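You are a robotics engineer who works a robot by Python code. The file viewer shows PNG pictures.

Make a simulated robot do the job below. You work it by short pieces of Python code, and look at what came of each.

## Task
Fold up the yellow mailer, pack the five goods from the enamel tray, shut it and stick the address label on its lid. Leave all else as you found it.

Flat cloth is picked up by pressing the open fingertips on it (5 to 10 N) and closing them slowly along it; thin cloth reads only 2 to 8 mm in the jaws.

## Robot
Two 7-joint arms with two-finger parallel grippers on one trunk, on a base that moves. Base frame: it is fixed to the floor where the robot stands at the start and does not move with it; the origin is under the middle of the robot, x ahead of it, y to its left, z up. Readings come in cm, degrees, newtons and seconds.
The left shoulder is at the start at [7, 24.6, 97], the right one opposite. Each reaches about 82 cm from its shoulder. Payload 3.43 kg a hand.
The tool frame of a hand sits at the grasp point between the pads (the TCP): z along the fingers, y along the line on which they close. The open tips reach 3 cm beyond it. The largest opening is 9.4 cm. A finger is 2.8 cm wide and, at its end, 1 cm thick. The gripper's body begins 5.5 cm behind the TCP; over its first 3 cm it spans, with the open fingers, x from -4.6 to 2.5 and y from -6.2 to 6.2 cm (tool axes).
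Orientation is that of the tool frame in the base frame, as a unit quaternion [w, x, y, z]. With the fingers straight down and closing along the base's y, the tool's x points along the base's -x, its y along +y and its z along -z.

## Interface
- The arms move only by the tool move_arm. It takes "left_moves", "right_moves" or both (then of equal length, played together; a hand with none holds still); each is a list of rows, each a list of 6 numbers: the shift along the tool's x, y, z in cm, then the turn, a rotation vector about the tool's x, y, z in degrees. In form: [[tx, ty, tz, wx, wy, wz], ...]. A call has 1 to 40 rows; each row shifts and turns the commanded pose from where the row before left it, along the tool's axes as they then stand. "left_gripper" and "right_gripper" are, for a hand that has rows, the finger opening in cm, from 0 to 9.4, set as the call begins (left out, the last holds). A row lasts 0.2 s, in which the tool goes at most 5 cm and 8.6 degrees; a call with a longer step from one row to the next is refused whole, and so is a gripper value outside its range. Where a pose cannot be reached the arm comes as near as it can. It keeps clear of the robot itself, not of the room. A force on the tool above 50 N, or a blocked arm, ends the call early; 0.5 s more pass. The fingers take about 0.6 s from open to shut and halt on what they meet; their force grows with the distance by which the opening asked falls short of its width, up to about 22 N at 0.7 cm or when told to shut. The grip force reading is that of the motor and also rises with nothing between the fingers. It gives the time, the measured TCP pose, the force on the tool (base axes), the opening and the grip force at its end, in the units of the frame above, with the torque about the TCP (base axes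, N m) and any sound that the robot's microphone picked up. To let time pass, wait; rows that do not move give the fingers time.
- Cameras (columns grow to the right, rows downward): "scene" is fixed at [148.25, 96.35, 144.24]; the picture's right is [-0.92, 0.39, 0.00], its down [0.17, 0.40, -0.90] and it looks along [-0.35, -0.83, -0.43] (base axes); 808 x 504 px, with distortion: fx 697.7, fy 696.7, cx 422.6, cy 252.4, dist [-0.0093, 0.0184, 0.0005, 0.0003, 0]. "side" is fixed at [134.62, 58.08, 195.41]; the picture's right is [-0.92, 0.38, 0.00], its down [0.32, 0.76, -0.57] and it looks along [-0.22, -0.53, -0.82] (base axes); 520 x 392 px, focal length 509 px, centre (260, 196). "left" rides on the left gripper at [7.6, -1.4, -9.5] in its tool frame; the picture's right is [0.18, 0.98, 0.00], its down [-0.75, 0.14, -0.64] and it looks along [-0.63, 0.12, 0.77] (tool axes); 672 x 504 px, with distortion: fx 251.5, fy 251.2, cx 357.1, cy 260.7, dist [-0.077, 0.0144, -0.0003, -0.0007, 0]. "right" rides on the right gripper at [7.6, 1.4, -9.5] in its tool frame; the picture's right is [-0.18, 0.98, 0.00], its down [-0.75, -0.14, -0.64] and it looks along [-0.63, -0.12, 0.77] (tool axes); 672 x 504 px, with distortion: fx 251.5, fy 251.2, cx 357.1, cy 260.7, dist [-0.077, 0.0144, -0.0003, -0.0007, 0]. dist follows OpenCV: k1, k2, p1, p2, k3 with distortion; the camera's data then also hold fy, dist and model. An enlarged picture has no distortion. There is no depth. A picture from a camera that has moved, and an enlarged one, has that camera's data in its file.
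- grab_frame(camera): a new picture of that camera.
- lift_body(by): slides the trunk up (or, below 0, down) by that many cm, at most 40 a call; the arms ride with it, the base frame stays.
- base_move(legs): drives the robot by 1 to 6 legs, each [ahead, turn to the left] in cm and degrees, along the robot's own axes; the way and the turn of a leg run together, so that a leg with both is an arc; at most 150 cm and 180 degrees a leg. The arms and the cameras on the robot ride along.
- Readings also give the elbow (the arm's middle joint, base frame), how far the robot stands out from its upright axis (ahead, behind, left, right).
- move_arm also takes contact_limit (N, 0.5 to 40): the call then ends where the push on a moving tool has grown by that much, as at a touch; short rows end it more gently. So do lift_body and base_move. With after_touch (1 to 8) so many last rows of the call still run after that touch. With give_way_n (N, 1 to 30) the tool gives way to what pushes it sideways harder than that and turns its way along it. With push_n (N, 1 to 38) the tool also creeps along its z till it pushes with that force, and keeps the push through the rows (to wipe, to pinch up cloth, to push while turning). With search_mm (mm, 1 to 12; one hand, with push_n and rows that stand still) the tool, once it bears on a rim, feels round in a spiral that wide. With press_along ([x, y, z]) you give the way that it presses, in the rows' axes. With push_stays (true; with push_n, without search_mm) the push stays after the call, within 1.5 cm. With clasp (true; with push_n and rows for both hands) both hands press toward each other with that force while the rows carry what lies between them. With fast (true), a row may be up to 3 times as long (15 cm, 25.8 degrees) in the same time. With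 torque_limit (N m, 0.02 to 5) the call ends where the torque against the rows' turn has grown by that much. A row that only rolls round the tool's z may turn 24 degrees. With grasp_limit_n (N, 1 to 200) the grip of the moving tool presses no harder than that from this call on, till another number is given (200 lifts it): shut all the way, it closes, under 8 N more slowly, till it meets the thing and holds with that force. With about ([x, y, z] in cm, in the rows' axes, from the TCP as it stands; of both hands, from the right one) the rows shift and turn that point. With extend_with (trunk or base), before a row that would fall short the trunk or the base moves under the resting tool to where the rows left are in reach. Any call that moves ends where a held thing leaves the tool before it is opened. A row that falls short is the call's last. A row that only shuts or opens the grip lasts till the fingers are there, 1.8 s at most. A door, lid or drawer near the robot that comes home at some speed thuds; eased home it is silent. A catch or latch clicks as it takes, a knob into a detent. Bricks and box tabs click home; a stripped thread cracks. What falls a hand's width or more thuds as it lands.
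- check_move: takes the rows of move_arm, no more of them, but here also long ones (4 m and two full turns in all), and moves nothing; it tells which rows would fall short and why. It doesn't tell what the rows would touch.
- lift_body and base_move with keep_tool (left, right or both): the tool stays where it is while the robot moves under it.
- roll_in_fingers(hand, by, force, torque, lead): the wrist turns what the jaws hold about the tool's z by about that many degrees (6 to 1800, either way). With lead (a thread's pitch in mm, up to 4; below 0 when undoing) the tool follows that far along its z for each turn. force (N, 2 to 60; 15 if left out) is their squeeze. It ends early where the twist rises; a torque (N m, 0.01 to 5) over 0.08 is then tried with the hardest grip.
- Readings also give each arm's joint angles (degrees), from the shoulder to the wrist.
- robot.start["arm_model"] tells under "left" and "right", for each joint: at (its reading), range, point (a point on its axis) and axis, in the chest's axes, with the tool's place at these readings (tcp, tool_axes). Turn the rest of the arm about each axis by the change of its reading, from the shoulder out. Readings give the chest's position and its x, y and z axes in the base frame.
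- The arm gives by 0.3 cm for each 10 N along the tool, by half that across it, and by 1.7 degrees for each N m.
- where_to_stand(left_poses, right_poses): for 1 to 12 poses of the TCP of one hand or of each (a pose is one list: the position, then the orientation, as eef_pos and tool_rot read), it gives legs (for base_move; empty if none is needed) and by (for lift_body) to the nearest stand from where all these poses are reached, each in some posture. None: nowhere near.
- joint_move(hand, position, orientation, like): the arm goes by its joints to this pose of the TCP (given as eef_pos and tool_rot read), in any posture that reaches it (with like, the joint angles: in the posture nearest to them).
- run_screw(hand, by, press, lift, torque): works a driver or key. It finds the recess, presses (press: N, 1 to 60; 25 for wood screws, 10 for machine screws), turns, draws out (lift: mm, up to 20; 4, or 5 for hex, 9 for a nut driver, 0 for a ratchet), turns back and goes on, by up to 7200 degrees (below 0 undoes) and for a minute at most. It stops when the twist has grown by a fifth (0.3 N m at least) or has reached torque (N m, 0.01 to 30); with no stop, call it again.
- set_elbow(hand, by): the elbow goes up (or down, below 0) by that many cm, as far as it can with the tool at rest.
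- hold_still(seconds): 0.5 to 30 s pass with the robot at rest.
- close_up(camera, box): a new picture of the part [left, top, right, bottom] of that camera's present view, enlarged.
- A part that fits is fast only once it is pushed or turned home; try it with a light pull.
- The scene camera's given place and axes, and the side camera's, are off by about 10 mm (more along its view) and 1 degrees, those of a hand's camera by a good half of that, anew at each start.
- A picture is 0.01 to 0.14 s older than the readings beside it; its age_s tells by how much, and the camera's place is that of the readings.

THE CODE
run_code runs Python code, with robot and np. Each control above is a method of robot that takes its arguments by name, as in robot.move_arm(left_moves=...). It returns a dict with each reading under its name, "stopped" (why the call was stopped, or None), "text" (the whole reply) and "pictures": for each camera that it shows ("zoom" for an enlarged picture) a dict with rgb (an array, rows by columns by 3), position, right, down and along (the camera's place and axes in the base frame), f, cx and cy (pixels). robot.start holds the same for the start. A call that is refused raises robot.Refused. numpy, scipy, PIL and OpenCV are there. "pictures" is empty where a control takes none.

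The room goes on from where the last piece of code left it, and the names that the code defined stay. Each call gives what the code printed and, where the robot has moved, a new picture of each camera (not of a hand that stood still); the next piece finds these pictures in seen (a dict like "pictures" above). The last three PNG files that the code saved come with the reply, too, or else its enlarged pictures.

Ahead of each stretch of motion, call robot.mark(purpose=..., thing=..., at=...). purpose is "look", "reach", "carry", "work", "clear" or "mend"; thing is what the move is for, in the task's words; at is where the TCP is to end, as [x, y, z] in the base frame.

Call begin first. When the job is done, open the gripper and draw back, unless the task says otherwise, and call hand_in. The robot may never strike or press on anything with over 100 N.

Request:
begin()

```text
The code runs in /workdir/runs/start0.
time: 0.0
left_eef_pos: [52.44, 28.17, 96.66]
left_tool_rot: [0.0, 0.0, 1.0, 0.001]
left_ft_force: [-0.3, -0.5, -0.6]
left_wrist_torque: [-0.01, 0.01, 0.0]
left_gripper_width: 9.36
left_grasp_force: 0.0
left_joint angles: [159.9, 4.7, -1.3, 87.8, 20.6, -85.5, 23.2]
left_elbow: [19.67, 27.06, 123.14]
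right_eef_pos: [41.64, -56.85, 96.04]
right_tool_rot: [0.0, 0.0, 1.0, 0.0]
right_ft_force: [-0.6, -0.8, -0.4]
right_wrist_torque: [-0.02, -0.03, -0.02]
right_gripper_width: 9.37
right_grasp_force: 0.0
right_joint angles: [151.6, 6.3, -52.5, 83.5, 45.4, -88.9, -29.5]
right_elbow: [22.42, -30.1, 121.45]
trunk travel left (down, up): [-55.0, 29.0]
robot x, y, heading: [-0.31, -0.16, 0.0]
stands out: [57.8, 27.2, 34.4, 63.0]
chest position: [-0.06, -0.11, 97.08]
chest axes: [[1.0, 0.0, -0.0001], [0.0, 1.0, 0.0001], [0.0001, -0.0001, 1.0]]
at 0 s; pictures: scene, right, left, side
```

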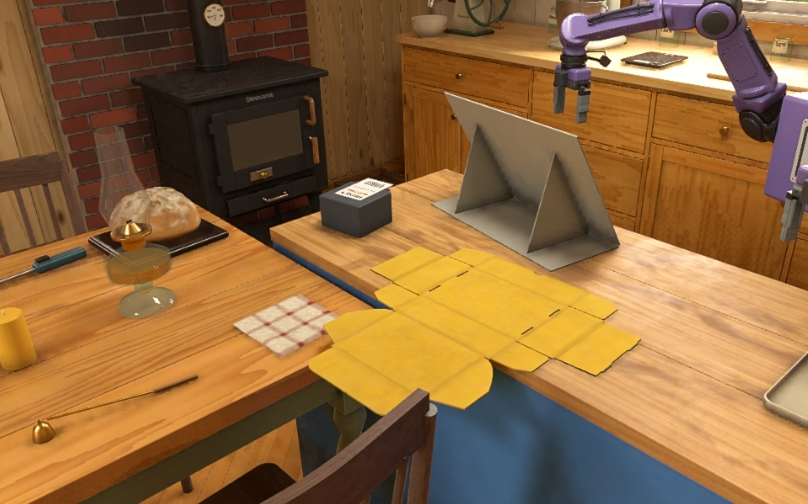

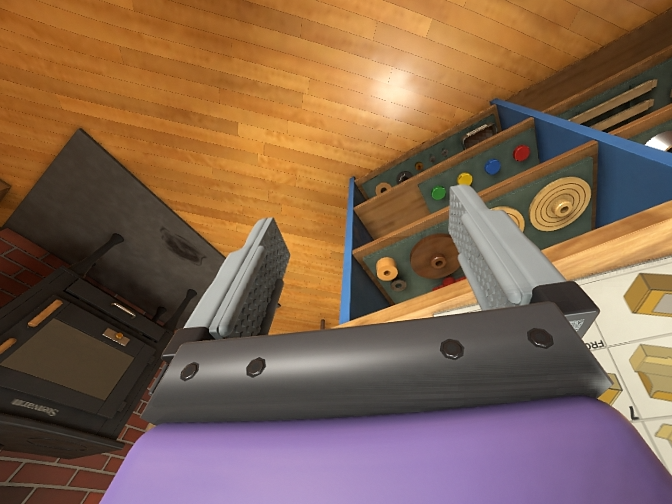

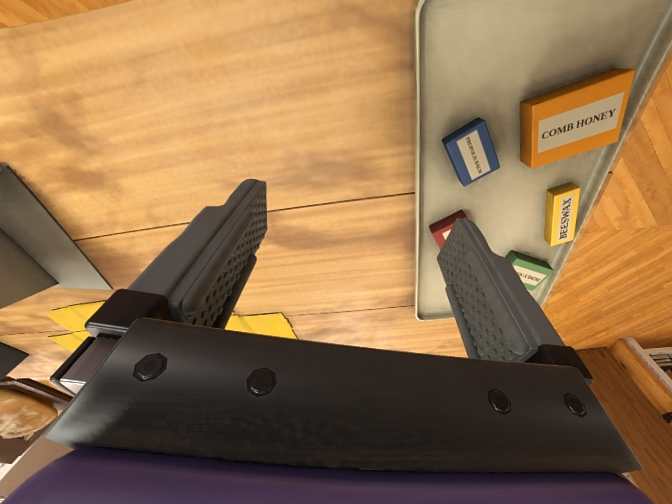

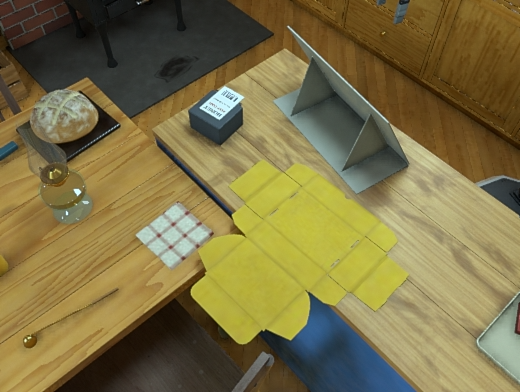

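```python
import numpy as np, cv2
from PIL import Image
print(robot.start.keys())
for k,v in robot.start['pictures'].items():
    print(k,{a:(b if a!='rgb' else b.shape) for a,b in v.items()})
print(robot.start['arm_model'])
r=robot.close_up(camera='side',box=[170,140,430,360])
Image.fromarray(r['pictures']['zoom']['rgb']).save('a.png')
print({a:(b if a!='rgb' else b.shape) for a,b in r['pictures']['zoom'].items()})
r=robot.close_up(camera='scene',box=[290,220,660,430])
Image.fromarray(r['pictures']['zoom']['rgb']).save('b.png')
r=robot.close_up(camera='right',box=[540,240,672,440])
Image.fromarray(r['pictures']['zoom']['rgb']).save('c.png')
```

```text
dict_keys(['stopped', 'text', 'time', 'left_eef_pos', 'left_tool_rot', 'left_ft_force', 'left_wrist_torque', 'left_gripper_width', 'left_grasp_force', 'left_joint angles', 'left_elbow', 'right_eef_pos', 'right_tool_rot', 'right_ft_force', 'right_wrist_torque', 'right_gripper_width', 'right_grasp_force', 'right_joint angles', 'right_elbow', 'trunk travel left (down, up)', 'robot x, y, heading', 'stands out', 'chest position', 'chest axes', 'pictures', 'arm_model'])
scene {'position': array([148.25,  96.35, 144.24]), 'right': array([-0.9215,  0.3884,  0.    ]), 'down': array([ 0.1685,  0.3999, -0.9009]), 'along': array([-0.3499, -0.8302, -0.4339]), 'f': 697.7, 'cx': 422.6, 'cy': 252.4, 'fy': 696.7, 'dist': array([-0.0093,  0.0184,  0.0005,  0.0003,  0.    ]), 'model': 'radial', 'age_s': 0.089, 'rgb': (504, 808, 3)}
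right {'position': array([ 33.99, -55.27, 105.69]), 'right': array([ 1.827e-01,  9.832e-01, -5.000e-04]), 'down': array([ 0.7536, -0.1396,  0.6424]), 'along': array([ 0.6314, -0.1178, -0.7664]), 'f': 251.5, 'cx': 357.1, 'cy': 260.7, 'fy': 251.2, 'dist': array([-0.077 ,  0.0144, -0.0003, -0.0007,  0.    ]), 'model': 'radial', 'age_s': 0.092, 'rgb': (504, 672, 3)}
left {'position': array([ 44.81,  26.7 , 106.02]), 'right': array([-1.830e-01,  9.831e-01, -3.000e-04]), 'down': array([0.7544, 0.1406, 0.6411]), 'along': array([ 0.6303,  0.117 , -0.7674]), 'f': 251.5, 'cx': 357.1, 'cy': 260.7, 'fy': 251.2, 'dist': array([-0.077 ,  0.0144, -0.0003, -0.0007,  0.    ]), 'model': 'radial', 'age_s': 0.119, 'rgb': (504, 672, 3)}
side {'position': array([134.62,  58.08, 195.41]), 'right': array([-0.9232,  0.3843,  0.    ]), 'down': array([ 0.3151,  0.7568, -0.5727]), 'along': array([-0.2201, -0.5287, -0.8198]), 'f': 508.8, 'cx': 260.0, 'cy': 196.0, 'age_s': 0.107, 'rgb': (392, 520, 3)}
{'left': {'at': [159.94, 4.73, -1.32, 87.8, 20.62, -85.51, 23.25], 'range': [[-66.0, 170.0], [-23.0, 147.0], [-147.0, 147.0], [2.0, 144.0], [-164.0, 164.0], [-164.0, 164.0], [-172.0, 172.0]], 'point': [[6.99, 17.71, 0.01], [6.99, 24.64, 0.01], [9.96, 25.35, 8.14], [19.67, 27.09, 26.09], [30.75, 27.61, 25.6], [52.38, 28.2, 18.59], [52.38, 28.2, 13.09]], 'axis': [[0.0, -1.0, 0.0001], [-0.9394, 0.0, 0.343], [-0.3418, -0.0825, -0.9362], [-0.0499, 0.9963, -0.0696], [-0.9509, -0.026, 0.3084], [-0.342, -0.7956, 0.5], [-0.0005, 0.0, 1.0]], 'slides': [False, False, False, False, False, False, False], 'tcp': [52.39, 28.21, -0.41], 'tool_axes': [[-1.0, 0.0, -0.0005], [0.0, 1.0, 0.0], [0.0005, 0.0, -1.0]]}, 'right': {'at': [151.58, 6.31, -52.53, 83.45, 45.45, -88.92, -29.52], 'range': [[-66.0, 170.0], [-23.0, 147.0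], [-147.0, 147.0], [2.0, 144.0], [-164.0, 164.0], [-164.0, 164.0], [-172.0, 172.0]], 'point': [[6.99, -17.7, 0.01], [6.99, -24.62, 0.01], [11.09, -25.57, 7.6], [22.14, -30.14, 24.24], [29.19, -38.72, 24.11], [41.57, -56.83, 18.11], [41.58, -56.83, 12.61]], 'axis': [[0.0, -1.0, 0.0001], [0.8796, 0.0, -0.4758], [0.4729, -0.1098, 0.8743], [0.7299, 0.6047, -0.3188], [0.5443, -0.7963, -0.264], [-0.4263, -0.7537, -0.5001], [0.0002, -0.0002, -1.0]], 'slides': [False, False, False, False, False, False, False], 'tcp': [41.58, -56.83, -0.89], 'tool_axes': [[-1.0, -0.0004, -0.0002], [-0.0004, 1.0, -0.0002], [0.0002, -0.0002, -1.0]]}}
{'position': array([134.62,  58.08, 195.41]), 'right': array([-0.9232,  0.3843,  0.    ]), 'down': array([ 0.3151,  0.7568, -0.5727]), 'along': array([-0.2201, -0.5287, -0.8198]), 'f': 906.6, 'cx': 188.7, 'cy': 99.8, 'age_s': 0.107, 'rgb': (392, 520, 3)}
at 0 s; pictures: a.png, b.png, c.png
```

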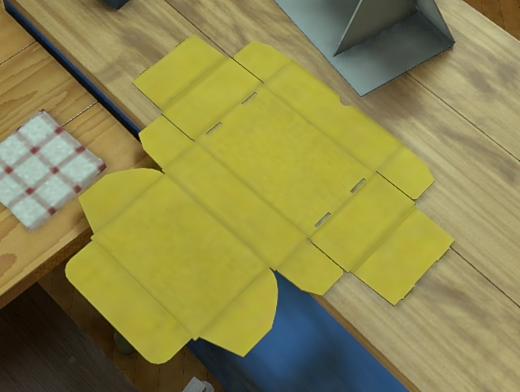

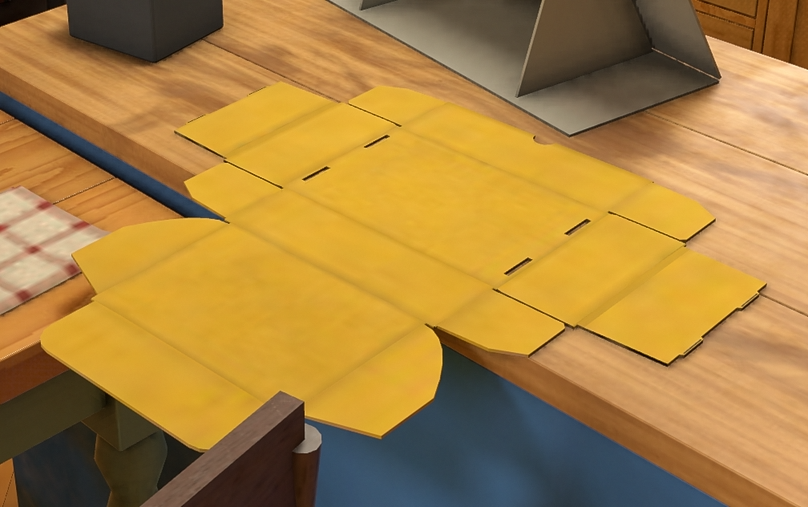

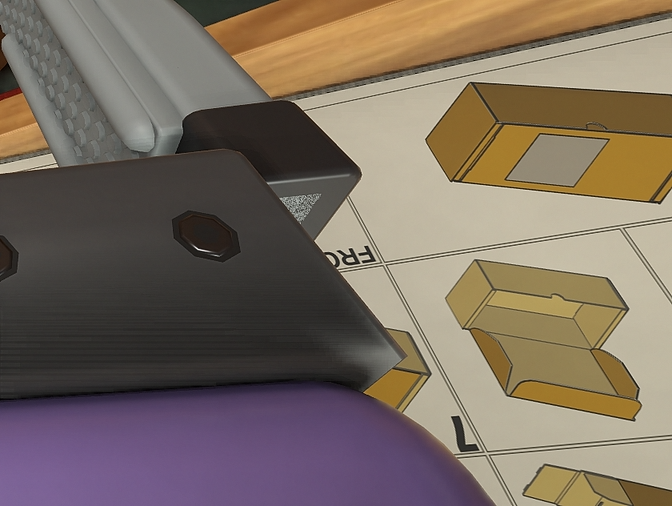

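```python
from scipy.spatial.transform import Rotation as Rot
def ray(p,u,v):
    fx=p['f'];fy=p.get('fy',fx)
    if p.get('dist') is not None:
        K=np.array([[fx,0,p['cx']],[0,fy,p['cy']],[0,0,1]])
        x,y=cv2.undistortPointsIter(np.array([[[u,v]]],float),K,np.array(p['dist'],float),None,None,(3,100,1e-9))[0,0]
    else: x,y=(u-p['cx'])/fx,(v-p['cy'])/fy
    d=np.array(p['along'])+x*np.array(p['right'])+y*np.array(p['down'])
    return np.array(p['position'],float),d/np.linalg.norm(d)
def onz(p,u,v,z):
    o,d=ray(p,u,v); return o+d*(z-o[2])/d[2]
def tri(*obs):
    A=np.zeros((3,3));b=np.zeros(3);rs=[]
    for p,u,v in obs:
        o,d=ray(p,u,v);M=np.eye(3)-np.outer(d,d);A+=M;b+=M@o;rs.append((o,M))
    X=np.linalg.solve(A,b); return X,[round(float(np.linalg.norm(M@(X-o))),2) for o,M in rs]
def proj(p,X):
    X=np.atleast_2d(np.array(X,float))-np.array(p['position'])
    c=np.stack([X@np.array(p['right']),X@np.array(p['down']),X@np.array(p['along'])],1)
    x=c[:,0]/c[:,2];y=c[:,1]/c[:,2]
    if p.get('dist') is not None:
        k1,k2,p1,p2,k3=p['dist'];r2=x*x+y*y;k=1+k1*r2+k2*r2**2+k3*r2**3
        x,y=x*k+2*p1*x*y+p2*(r2+2*x*x),y*k+p1*(r2+2*y*y)+2*p2*x*y
    return np.stack([x*p['f']+p['cx'],y*p.get('fy',p['f'])+p['cy']],1)
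def zoom(cam,box,name=None):
    p=robot.close_up(camera=cam,box=[int(b) for b in box])['pictures']['zoom']
    if name: Image.fromarray(p['rgb']).save(name)
    return p
np.set_printoptions(precision=2,suppress=True,linewidth=160)
zs=zoom('side',[170,140,430,360]); zc=zoom('scene',[290,220,660,430])
pts={'slotA':((249,98),(377,141)),'slotB':((214,128),(316,173)),'slotC':((358,185),(578,227)),'slotD':((323,220),(518,266)),
'Ltip1':((454,243),(767,285)),'Ltip2':((396,305),(668,364)),'Rtip1':((194,35),(279,83)),'Rtip2':((133,81),(175,131)),'notch':((345,102),(541,141)),
'hingeL':((274,269),(432,325)),'hingeR':((163,171),(227,221)),'dustL':((244,356),(381,437)),'dustR':((79,199),(72,254)),'standcorner':((362,96),(570,134)),'stand2':((454,45),(720,80))}
for k,(a,b) in pts.items(): print(k,*tri((zs,*a),(zc,*b)))
```

```text
slotA [ 94.85 -11.82  81.63] [0.6, 0.6]
slotB [101.94  -9.09  81.27] [0.55, 0.55]
slotC [86.84  8.24 81.87] [0.68, 0.68]
slotD [94.04 11.2  81.68] [0.64, 0.64]
Ltip1 [79.26 21.69 82.48] [0.81, 0.81]
Ltip2 [90.88 26.09 81.56] [0.66, 0.66]
Rtip1 [ 97.93 -26.73  81.43] [0.42, 0.42]
Rtip2 [110.06 -22.44  80.66] [0.45, 0.45]
notch [81.94 -5.2  82.18] [0.54, 0.54]
hingeL [103.45  15.05  81.19] [0.64, 0.64]
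hingeR [111.6   -5.38  80.71] [0.62, 0.62]
dustL [112.05  24.22  80.42] [0.68, 0.68]
dustR [124.47  -5.98  80.3 ] [0.53, 0.53]
standcorner [79.07 -5.08 82.36] [0.56, 0.56]
stand2 [61.28 -7.57 83.31] [0.67, 0.67]
at 0 s; pictures: 005_zoom.png, 006_zoom.png
```

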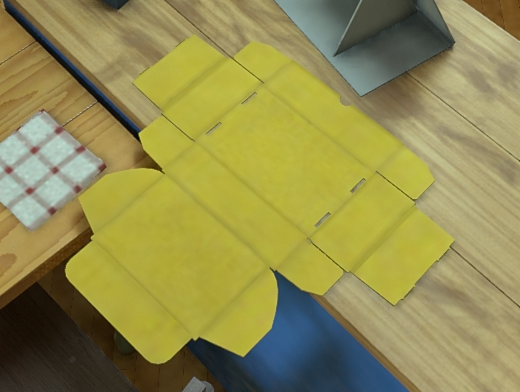

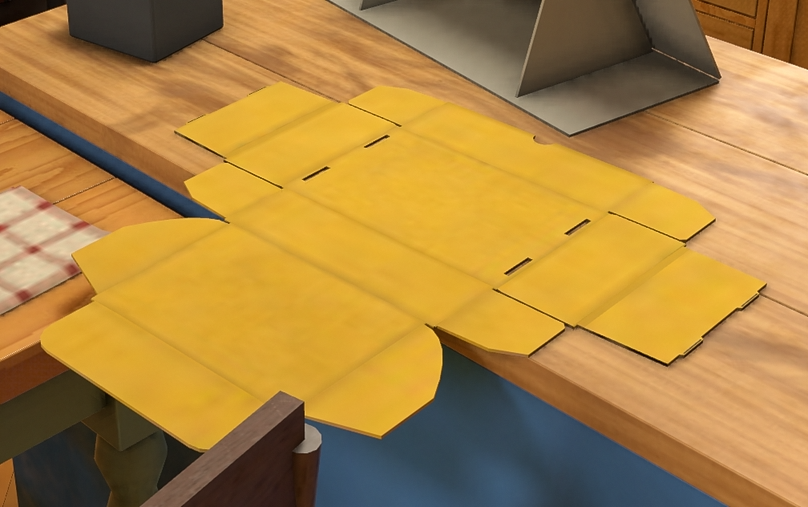

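```python
def topview(p,z,x0,x1,y0,y1,s=5,grid=10):
    # picture: up = +x, left = +y
    xs=np.arange(x1,x0,-1/s);ys=np.arange(y1,y0,-1/s)
    Y,X=np.meshgrid(ys,xs);P=np.stack([X.ravel(),Y.ravel(),np.full(X.size,z)],1)
    uv=proj(p,P).astype(np.float32)
    dep=(P-np.array(p['position']))@np.array(p['along'])
    rr=np.linalg.norm(P-np.array(p['position']),axis=1)
    uv[dep<0.35*rr]=-10
    im=cv2.remap(p['rgb'],uv[:,0].reshape(X.shape),uv[:,1].reshape(X.shape),cv2.INTER_CUBIC)
    im=np.ascontiguousarray(im)
    if grid:
        ov=im.copy()
        for x in np.arange(np.ceil(x0/grid)*grid,x1,grid):
            r=int(round((x1-x)*s));cv2.line(ov,(0,r),(im.shape[1],r),(255,255,255),1);cv2.putText(im,'%g'%x,(2,r-2),0,0.4,(0,255,255),1);cv2.putText(ov,'%g'%x,(2,r-2),0,0.4,(0,255,255),1)
        for y in np.arange(np.ceil(y0/grid)*grid,y1,grid):
            c=int(round((y1-y)*s));cv2.line(ov,(c,0),(c,im.shape[0]),(255,255,255),1);cv2.putText(im,'%g'%y,(c+2,12),0,0.4,(0,255,255),1);cv2.putText(ov,'%g'%y,(c+2,12),0,0.4,(0,255,255),1)
        im=cv2.addWeighted(im,0.7,ov,0.3,0)
    return im
def save(im,n): Image.fromarray(im).save(n)
S=robot.start['pictures']
save(topview(S['side'],81,10,160,-80,80,5),'a.png')
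save(topview(S['scene'],81,10,160,-80,80,5),'b.png')
save(topview(S['left'],81,10,160,-80,80,5),'c.png')
```

```text
at 0 s; pictures: a.png, b.png, c.png
```

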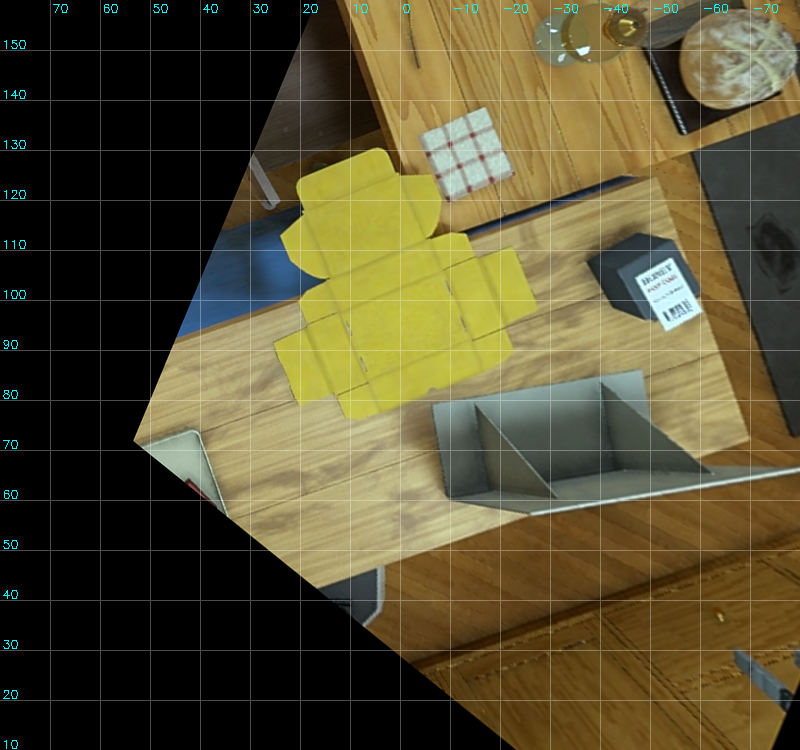

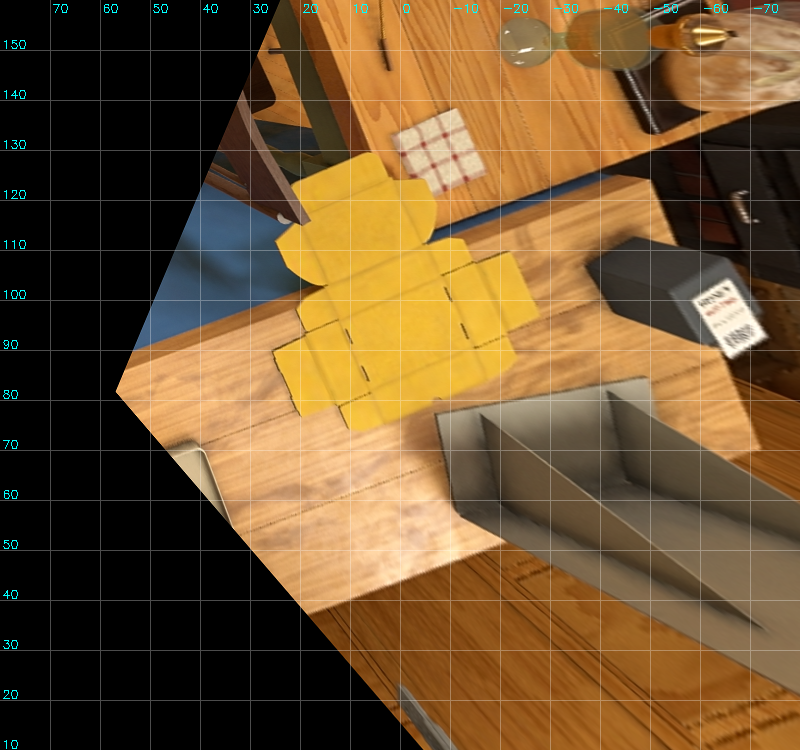

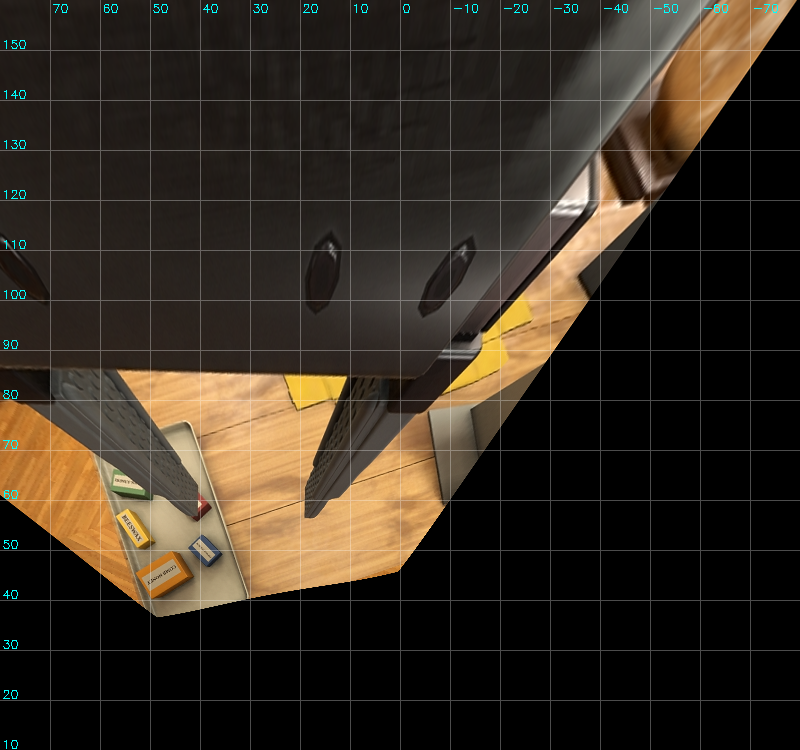

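```python
a=zoom('side',[250,10,450,210],'a.png'); b=zoom('scene',[410,70,650,290],'b.png'); c=zoom('side',[400,140,520,260],'c.png')
for q in (a,b,c): print(q['f'],q['cx'],q['cy'],q['rgb'].shape)
def quat(R): 
    q=Rot.from_matrix(R).as_quat(); return [float(q[3]),float(q[0]),float(q[1]),float(q[2])]
def rotm(q): return Rot.from_quat([q[1],q[2],q[3],q[0]]).as_matrix()
D0=np.diag([-1.,1,-1])
def Rz(a): return Rot.from_euler('z',a,degrees=True).as_matrix()
def Ry(a): return Rot.from_euler('y',a,degrees=True).as_matrix()
def Rx(a): return Rot.from_euler('x',a,degrees=True).as_matrix()
for P in ([90,10,84],[100,10,84],[80,10,84],[70,10,84]):
    r=robot.where_to_stand(left_poses=[P+quat(Rz(20)@D0)]); print(P,r['text'])
r=robot.where_to_stand(left_poses=[[90,10,84]+quat(Rz(20)@D0)],right_poses=[[98,-10,84]+quat(Rz(20)@D0)]); print(r['text'])
```

```text
997.3 83.6 364.6 (392, 520, 3)
1602.5 157.0 420.1 (507, 808, 3)
1662.2 -329.3 182.9 (392, 520, 3)
[90, 10, 84] legs: [[0.0, -18.4], [23.72, 0.0], [0.0, -11.6]]
by: 0.0
[100, 10, 84] legs: [[0.0, -45.0], [42.43, 0.0], [0.0, 15.0]]
by: 0.0
[80, 10, 84] legs: [[0.0, -33.7], [27.04, 0.0], [0.0, 33.7]]
by: 0.0
[70, 10, 84] legs: [[0.0, -26.6], [16.77, 0.0], [0.0, 26.6]]
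by: 0.0
legs: None
by: None
at 0 s; pictures: scene, side, a.png, b.png, c.png
```

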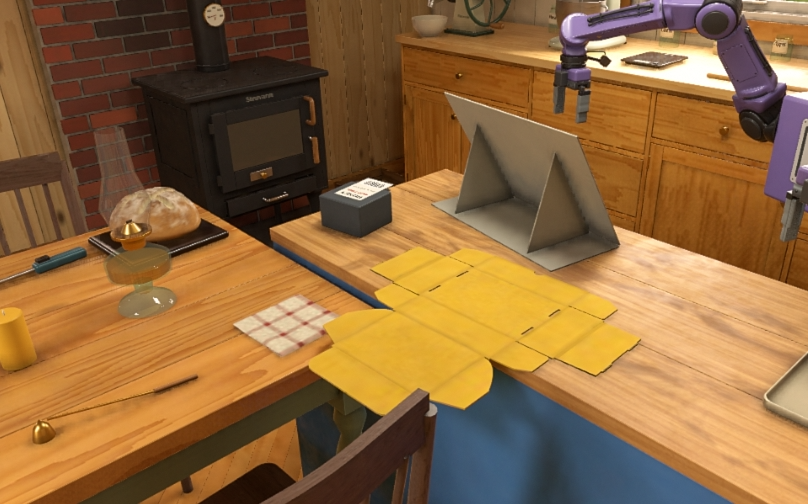

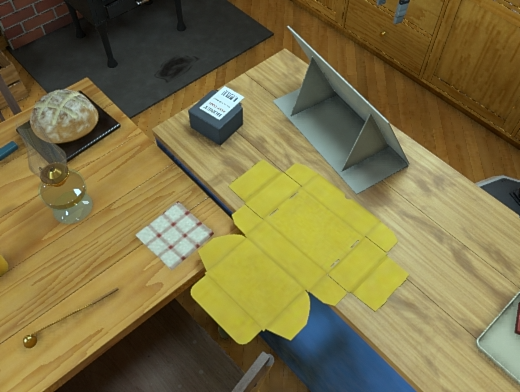

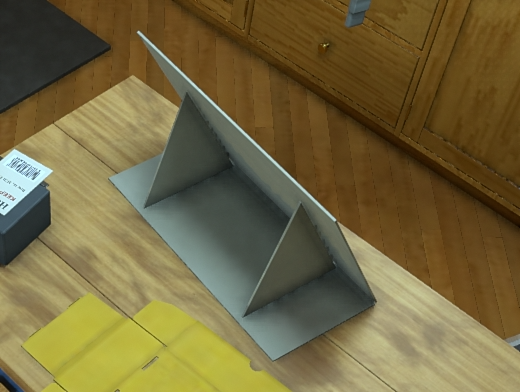

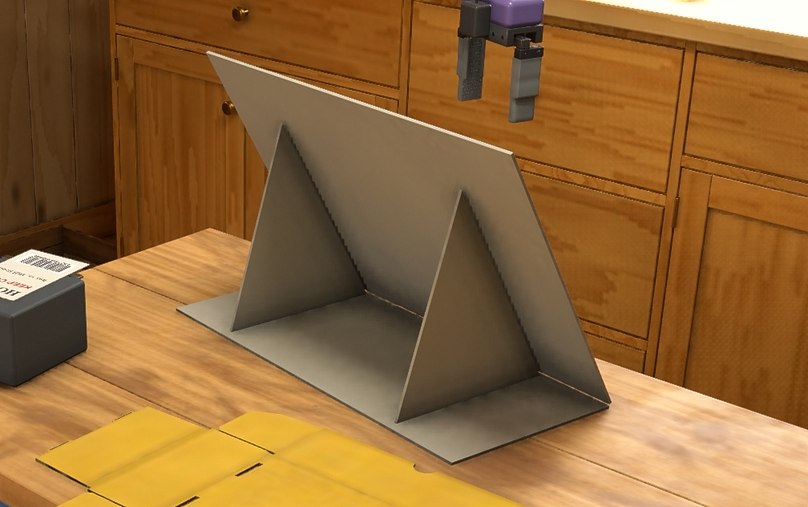

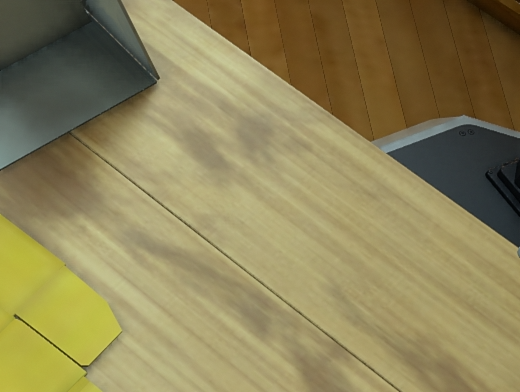

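```python
for k,(u,v) in {'topR':((139,32),(209,52)),'topL':((336,221),(514,153)),'baseL':((376,302),(610,404)),'backL':((274,360),(452,462)),'backR':((109,177),(177,309)),'counterNR':((134,75),(210,229))}.items():
    print(k,*tri((a,*u),(b,*v)))
for z in (15,20,25,30,35): print(z,onz(c,465,118,z),onz(c,375,142,z))
st=robot.start
P=np.array(st['right_eef_pos']);R=rotm(st['right_tool_rot'])
for s in (-1,1): print('tip',proj(b,P+R@[0,s*5.2,3]),proj(a,P+R@[0,s*5.2,3]))
P=np.array(st['left_eef_pos']);R=rotm(st['left_tool_rot'])
for s in (-1,1): print('Ltip',proj(S['scene'],P+R@[0,s*5.2,3]))
d=zoom('scene',[740,120,808,260],'a.png');print(d['f'],d['cx'],d['cy'],[proj(d,P+R@[0,s*5.2,3]) for s in (-1,1)])
e=zoom('side',[180,70,260,150],'b.png'); f=zoom('scene',[305,165,410,245],'c.png')
```

```text
topR [ 82.47 -46.89 108.5 ] [0.12, 0.12]
topL [ 75.51  -5.36 108.64] [0.39, 0.39]
baseL [60.89 -8.03 83.12] [0.65, 0.65]
backL [79.01 -5.21 82.25] [0.57, 0.57]
backR [ 85.88 -47.33  81.74] [0.42, 0.42]
counterNR [ 72.33 -68.17  82.17] [0.22, 0.22]
15 [-17.76 -26.67  15.  ] [ -3.99 -28.01  15.  ]
20 [-13.54 -24.32  20.  ] [ -0.15 -25.63  20.  ]
25 [ -9.32 -21.97  25.  ] [  3.69 -23.24  25.  ]
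30 [ -5.1  -19.62  30.  ] [  7.54 -20.85  30.  ]
35 [ -0.87 -17.27  35.  ] [ 11.38 -18.47  35.  ]
tip [[465.03 124.96]] [[319.25  -1.2 ]]
tip [[515.11 147.53]] [[351.77  34.74]]
Ltip [[780.76 253.03]]
Ltip [[835.75 279.86]]
2518.9 -727.5 479.4 [array([[566.48, 481.36]]), array([[764.71, 578.31]])]
at 0 s; pictures: a.png, b.png, c.png
```

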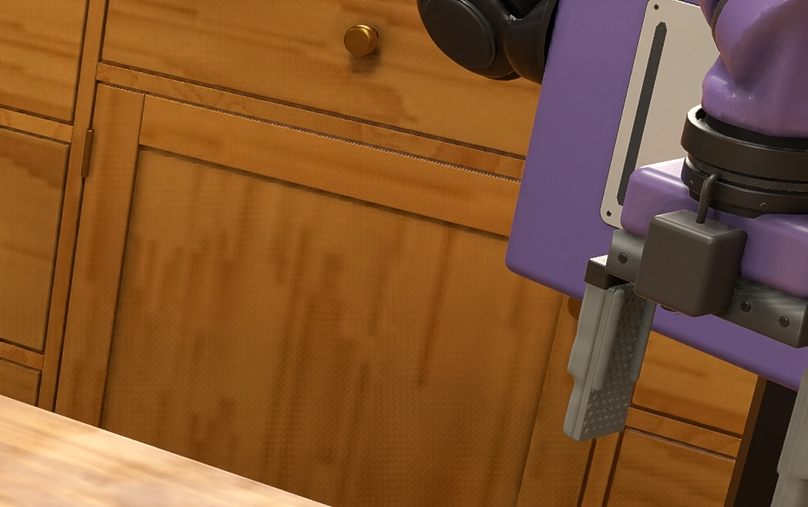

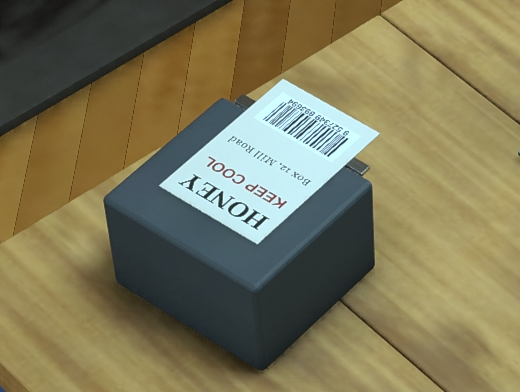

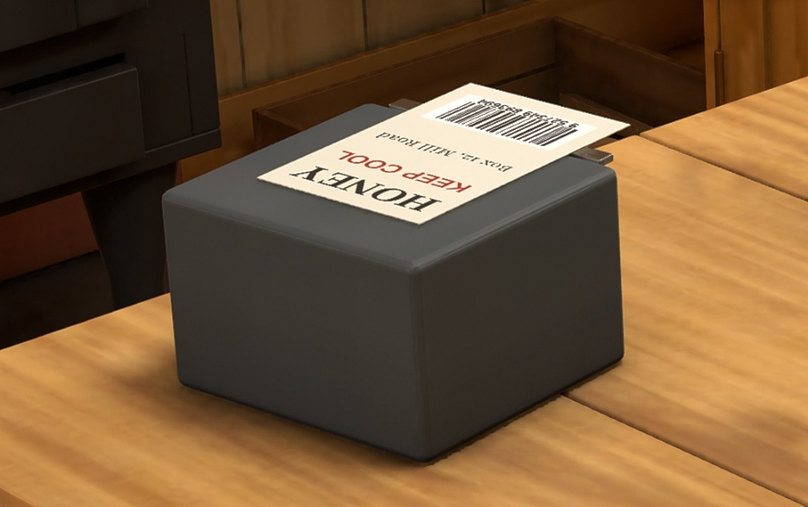

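```python
n=np.array([np.cos(np.radians(20)),np.sin(np.radians(20)),0]);t=np.array([-n[1],n[0],0])
def endpose(legs,x=0,y=0,h=0):
    for d,a in legs:
        if abs(a)<1e-6: x+=d*np.cos(np.radians(h));y+=d*np.sin(np.radians(h))
        else:
            k=np.sinc(a/360);x+=d*k*np.cos(np.radians(h+a/2));y+=d*k*np.sin(np.radians(h+a/2))
        h+=a
    return x,y,h
for nn in (70,80,90,100,110,130):
  for tilt in (0,45,80):
    R=Rz(20)@Ry(-tilt)@D0
    L=list(nn*n-20*t+[0,0,86])+quat(R);Rr=list(nn*n-46*t+[0,0,86])+quat(R)
    r=robot.where_to_stand(left_poses=[L],right_poses=[Rr])
    if r['legs'] is None: print(nn,tilt,None);continue
    x,y,h=endpose(r['legs']);print(nn,tilt,'n,t,h',round(x*n[0]+y*n[1],1),round(x*t[0]+y*t[1],1),round(h,1),r['by'])
```

```text
70 0 n,t,h 16.0 -21.8 15.0 0.0
70 45 n,t,h 14.1 -5.1 0.0 0.0
70 80 n,t,h 7.0 -2.6 0.0 0.0
80 0 n,t,h 16.0 -21.8 15.0 10.0
80 45 n,t,h 18.6 -14.7 0.0 0.0
80 80 n,t,h 18.6 -14.7 0.0 0.0
90 0 None
90 45 n,t,h 17.9 -38.5 15.0 0.0
90 80 n,t,h 16.0 -21.8 15.0 -10.0
100 0 None
100 45 None
100 80 None
110 0 None
110 45 None
110 80 None
130 0 n,t,h 133.3 15.4 -60.0 10.0
130 45 None
130 80 None
at 0 s; pictures: scene, side
```

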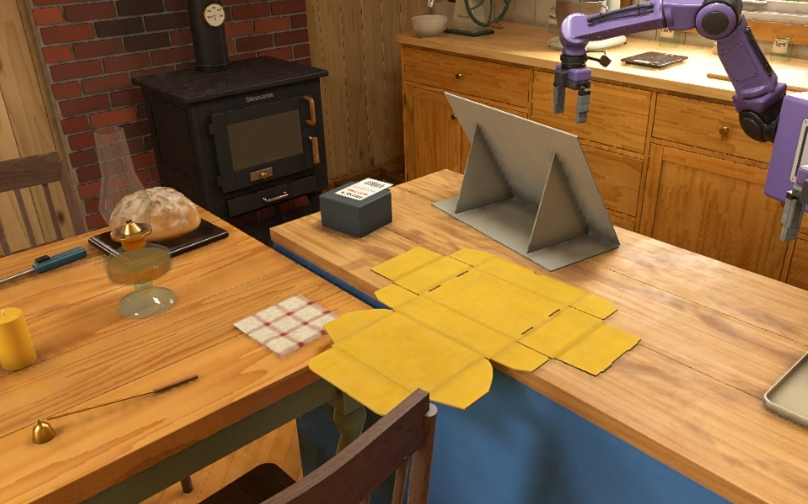

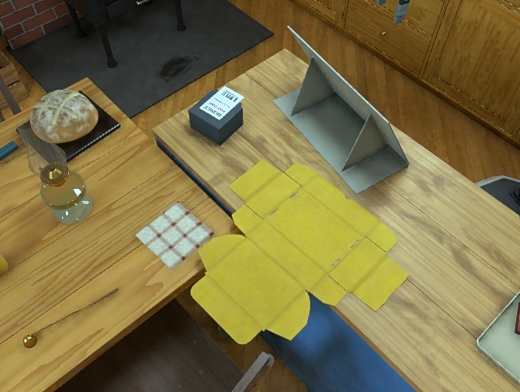

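```python
l1=zoom('left',[0,150,320,390],'a.png'); l2=zoom('left',[390,0,672,340],'b.png')
g=zoom('side',[440,270,520,392]); h=zoom('scene',[730,330,808,440]); 
save(np.hstack([cv2.resize(g['rgb'],None,fx=1,fy=1),h['rgb'][:392]]),'c.png')
print(l1['rgb'].shape,l2['rgb'].shape,g['rgb'].shape,h['rgb'].shape)
```

```text
(506, 672, 3) (506, 672, 3) (392, 520, 3) (507, 808, 3)
at 0 s; pictures: a.png, b.png, c.png
```

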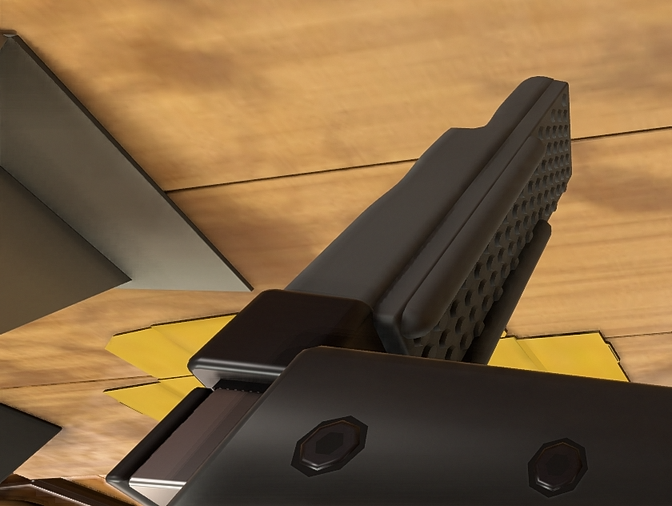

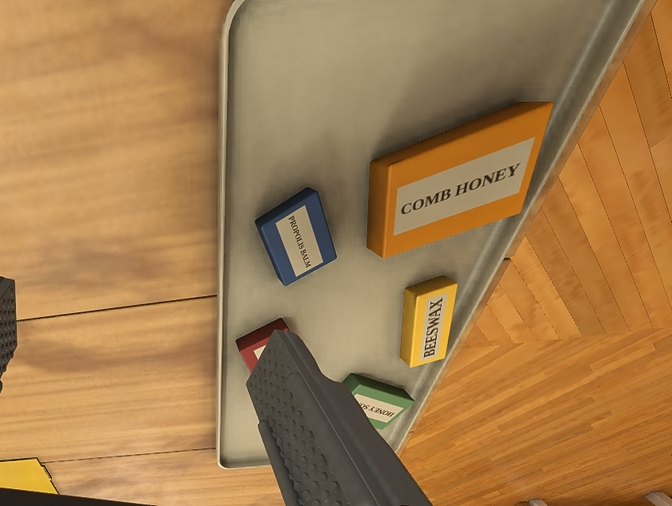

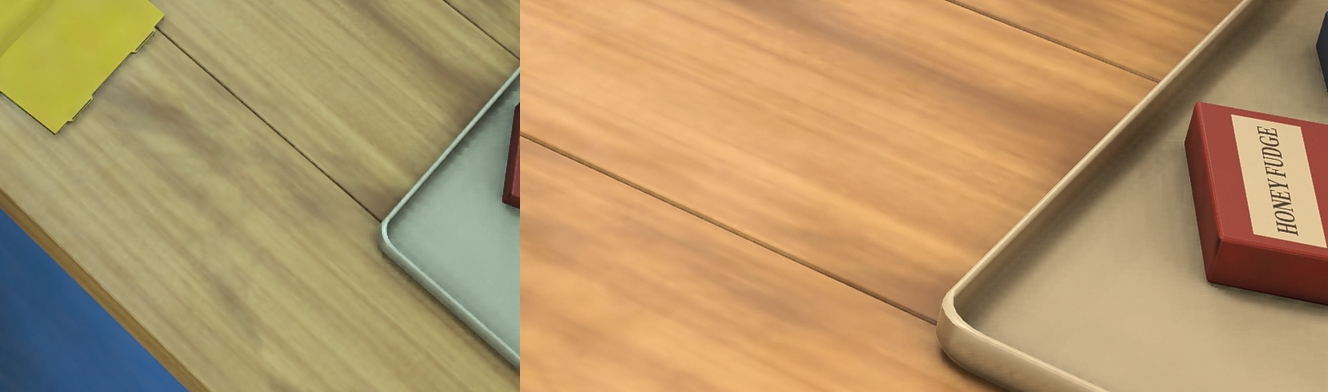

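```python
from scipy.optimize import least_squares
COR={k:np.zeros(6) for k in ('scene','side','left','right')}
def cor(p,cam,c=None):
    c=COR[cam] if c is None else c
    B=np.array([p['right'],p['down'],p['along']],float).T
    U,_,Vt=np.linalg.svd(B);B=U@Vt
    B2=B@Rot.from_rotvec(np.radians(c[3:])).as_matrix()
    q=dict(p);q['position']=np.array(p['position'])+B@c[:3];q['right'],q['down'],q['along']=B2.T;return q
OBS=[] # (name,cam,pic,u,v)
def strip(p): return {k:v for k,v in p.items() if k!='rgb'}
for k,(u,v) in pts.items():
    if k in('stand2','standcorner','notch'):continue
    OBS+= [(k,'side',strip(zs),*u),(k,'scene',strip(zc),*v)]
for k,(u,v) in {'topR':((139,32),(209,52)),'topL':((336,221),(514,153)),'baseL':((376,302),(610,406)),'backL':((274,360),(452,463)),'backR':((109,177),(177,310)),'counterNR':((134,75),(210,229)),'ribL':((245,316),(398,422)),'earR':((137,315),(219,429))}.items():
    if k!='earR':OBS+= [(k,'side',strip(a),*u),(k,'scene',strip(b),*v)]
OBS+=[('backL','left',strip(l1),252,290),('baseL','left',strip(l1),16,35),('ribL','left',strip(l1),132,280),('Ltip1','left',strip(l1),599,331),('Rtip1','left',strip(l1),103,391),
 ('earRtip','left',strip(l1),106,348),('earRtip','side',strip(zs),251,42),('earRtip','scene',strip(zc),380,86),
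 ('tray','left',strip(l2),221,465),('tray','side',strip(g),383,232),('tray','scene',strip(h),948-520,303),
 ('fudge','left',strip(l2),236,341),('fudge','scene',strip(h),1198-520,102)]
PLANE=set(list(pts.keys())+['earRtip','backL','backR','baseL','counterNR','ribL'])
P=np.array(st['right_eef_pos']);R=rotm(st['right_tool_rot']);PL=np.array(st['left_eef_pos']);RL=rotm(st['left_tool_rot'])
KNOWN={'Rf-':P+R@[0,-5.2,3],'Rf+':P+R@[0,5.2,3],'Lf-':PL+RL@[0,-5.2,3]}
OBS+=[('Rf-','scene',strip(b),469,98),('Rf+','scene',strip(b),521,120),('Rf+','side',strip(a),353,23),('Lf-','scene',strip(d),592,434)]
def bundle(OBS,drop=()):
    OBS=[o for o in OBS if o[0] not in drop]
    names=sorted({o[0] for o in OBS}-set(KNOWN));cams=list(COR)
    X0=[tri(*[(cor(o[2],o[1]),o[3],o[4]) for o in OBS if o[0]==k])[0] for k in names]
    x0=np.concatenate([np.concatenate([COR[c] for c in cams]),[81],np.ravel(X0)])
    def res(x,v=False):
        C={c:x[6*i:6*i+6] for i,c in enumerate(cams)};X=dict(zip(names,x[25:].reshape(-1,3)));X.update(KNOWN);r=[]
        for k,c,p,u,w in OBS:
            e=(proj(cor(p,c,C[c]),X[k])[0]-[u,w]);r+=list(e/(2.5 if k in KNOWN else 1.5))
            if v and np.abs(e).max()>3:print(k,c,e)
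        for c in cams:
            s=1 if c in('scene','side') else .55
            r+=list(C[c][:3]/(np.array([.7,.7,1.2])*s))+list(C[c][3:]/(.7*s))
        for k in names:
            if k in PLANE:r.append((X[k][2]-x[24])/.2)
        return np.array(r)
    s=least_squares(res,x0,loss='soft_l1');res(s.x,True)
    for i,c in enumerate(cams):COR[c]=s.x[6*i:6*i+6];print(c,COR[c])
    print('plane',s.x[24],'sd',np.sqrt(np.linalg.inv(s.jac.T@s.jac)[24,24]))
    return dict(zip(names,s.x[25:].reshape(-1,3))),s.x[24]
X,H=bundle(OBS)
for k,v in X.items():print(k,v,round(v@n,1),round(v@t,1))
```

```text
scene [-0.11 -0.3   0.81 -0.69 -0.25  1.13]
side [ 0.29 -0.59  0.66 -0.7  -0.02 -0.19]
left [-0.06  0.13  1.07  0.13  0.21 -0.38]
right [ 0. -0.  0. -0. -0.  0.]
plane 80.0316555516853 sd 0.32432676786205555
Ltip1 [78.9  21.12 80.13] 81.4 -7.1
Ltip2 [91.15 26.05 80.  ] 94.6 -6.7
Rtip1 [ 98.2  -26.81  79.88] 83.1 -58.8
Rtip2 [110.68 -21.54  79.98] 96.6 -58.1
backL [79.08 -5.48 80.09] 72.4 -32.2
backR [ 86.29 -46.96  79.96] 65.0 -73.6
baseL [60.33 -8.75 80.03] 53.7 -28.9
counterNR [ 72.67 -68.02  79.99] 45.0 -88.8
dustL [112.65  24.71  79.93] 114.3 -15.3
dustR [125.    -5.11  80.05] 115.7 -47.6
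earRtip [ 89.97 -21.73  80.  ] 77.1 -51.2
fudge [58.44 37.25 81.85] 67.7 15.0
hingeL [103.87  15.21  80.06] 102.8 -21.2
hingeR [112.12  -4.75  80.01] 103.7 -42.8
ribL [ 79.42 -13.74  80.24] 69.9 -40.1
slotA [ 95.14 -11.76  80.06] 85.4 -43.6
slotB [102.37  -8.81  80.05] 93.2 -43.3
slotC [86.96  8.1  80.04] 84.5 -22.1
slotD [94.27 11.12 80.08] 92.4 -21.8
topL [ 74.96  -6.08 106.4 ] 68.4 -31.4
topR [ 82.3  -47.27 106.42] 61.2 -72.6
tray [74.23 41.68 81.81] 84.0 13.8
at 0 s; pictures: none, as the robot has not moved
```

```python
def rect(pics,O,ex,ey,xr,yr,s=20,grid=2):
    # up=+ex, left=+ey ; pics already corrected; later pictures overwrite
    xs=np.arange(xr[1],xr[0],-1/s);ys=np.arange(yr[1],yr[0],-1/s)
    Y,X_=np.meshgrid(ys,xs);P=np.array(O)+X_.reshape(-1,1)*ex+Y.reshape(-1,1)*ey
    im=np.zeros(X_.shape+(3,),np.uint8)
    for p in pics:
        uv=proj(p,P).astype(np.float32);dep=(P-p['position'])@p['along'];rr=np.linalg.norm(P-p['position'],axis=1);uv[dep<0.4*rr]=-10
        hh,ww=p['rgb'].shape[:2];m=((uv[:,0]>0)&(uv[:,0]<ww-1)&(uv[:,1]>0)&(uv[:,1]<hh-1)).reshape(X_.shape)
        w=cv2.remap(p['rgb'],uv[:,0].reshape(X_.shape),uv[:,1].reshape(X_.shape),cv2.INTER_CUBIC);im[m]=w[m]
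    if grid:
        ov=im.copy()
        for x in np.arange(np.ceil(xr[0]/grid)*grid,xr[1],grid):
            r=int(round((xr[1]-x)*s));cv2.line(ov,(0,r),(im.shape[1],r),(255,255,255),1)
            for I in(im,ov):cv2.putText(I,'%g'%x,(2,r-2),0,0.4,(0,255,255),1)
        for y in np.arange(np.ceil(yr[0]/grid)*grid,yr[1],grid):
            c=int(round((yr[1]-y)*s));cv2.line(ov,(c,0),(c,im.shape[0]),(255,255,255),1)
            for I in(im,ov):cv2.putText(I,'%g'%y,(c+2,12),0,0.4,(0,255,255),1)
        im=cv2.addWeighted(im,0.8,ov,0.2,0)
    return im
def tiles(cam,box,nx,ny):
    out=[];xs=np.linspace(box[0],box[2],nx+1);ys=np.linspace(box[1],box[3],ny+1)
    for i in range(nx):
        for j in range(ny): out.append(cor(zoom(cam,[max(xs[i]-3,0),max(ys[j]-3,0),xs[i+1]+3,ys[j+1]+3]),cam))
    return out
T=tiles('side',[185,150,415,350],3,3)
M0=np.array([94.69,-0.34,80.05]);ex=Rz(22.3)[:,0];ey=Rz(22.3)[:,1]
im=rect(T,M0,ex,ey,(-16,37),(-28,28),20,grid=0)
lab=cv2.cvtColor(im,cv2.COLOR_RGB2LAB);lab[...,0]=cv2.createCLAHE(3,(6,6)).apply(lab[...,0]);im=cv2.cvtColor(lab,cv2.COLOR_LAB2RGB)
save(im,'a.png')
```

```text
at 0 s; pictures: a.png
```

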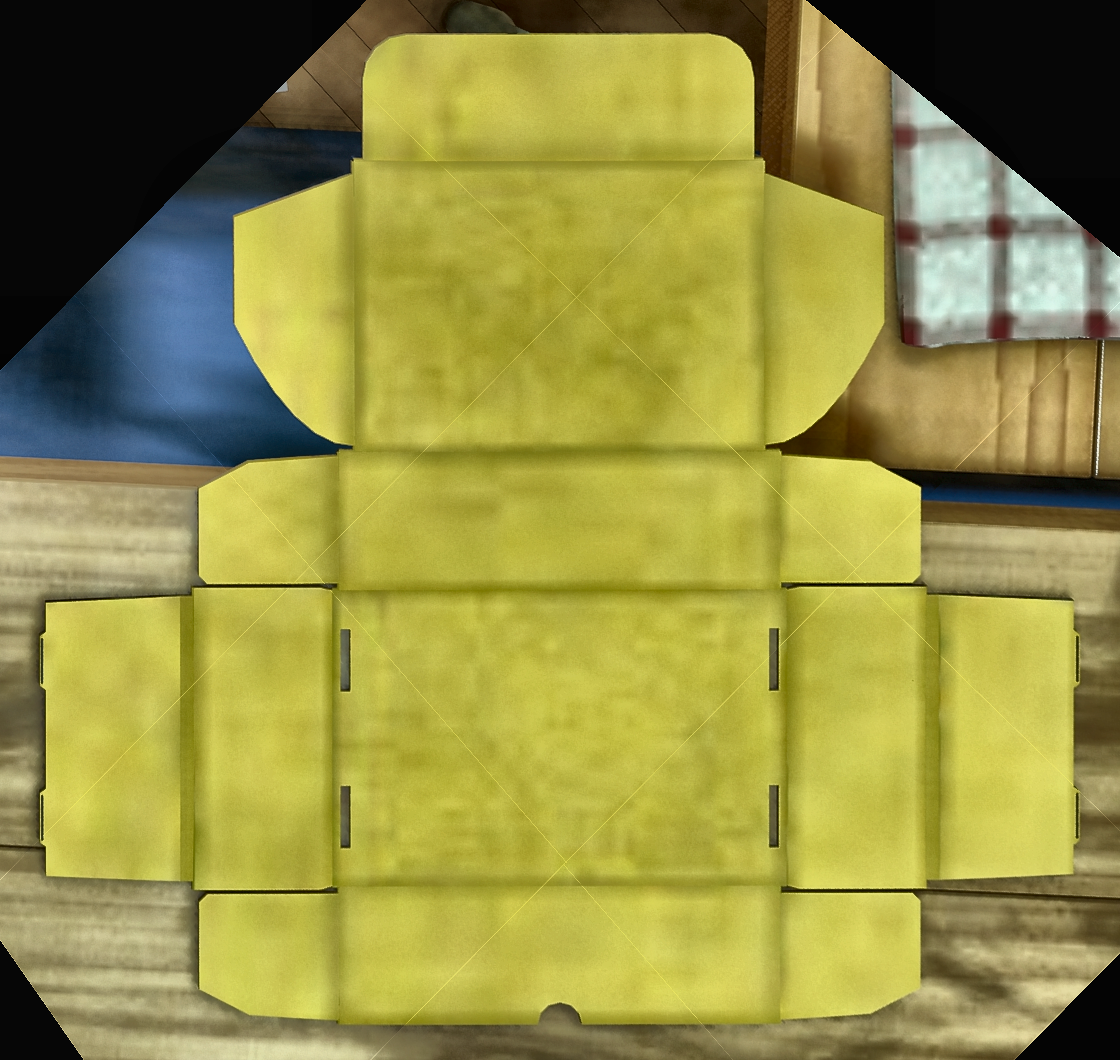

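```python
z1=zoom('scene',[530,300,660,385],'a.png');z2=zoom('scene',[470,325,580,395],'b.png');z3=zoom('scene',[360,235,490,315],'c.png')
```

```text
at 0 s; pictures: a.png, b.png, c.png
```

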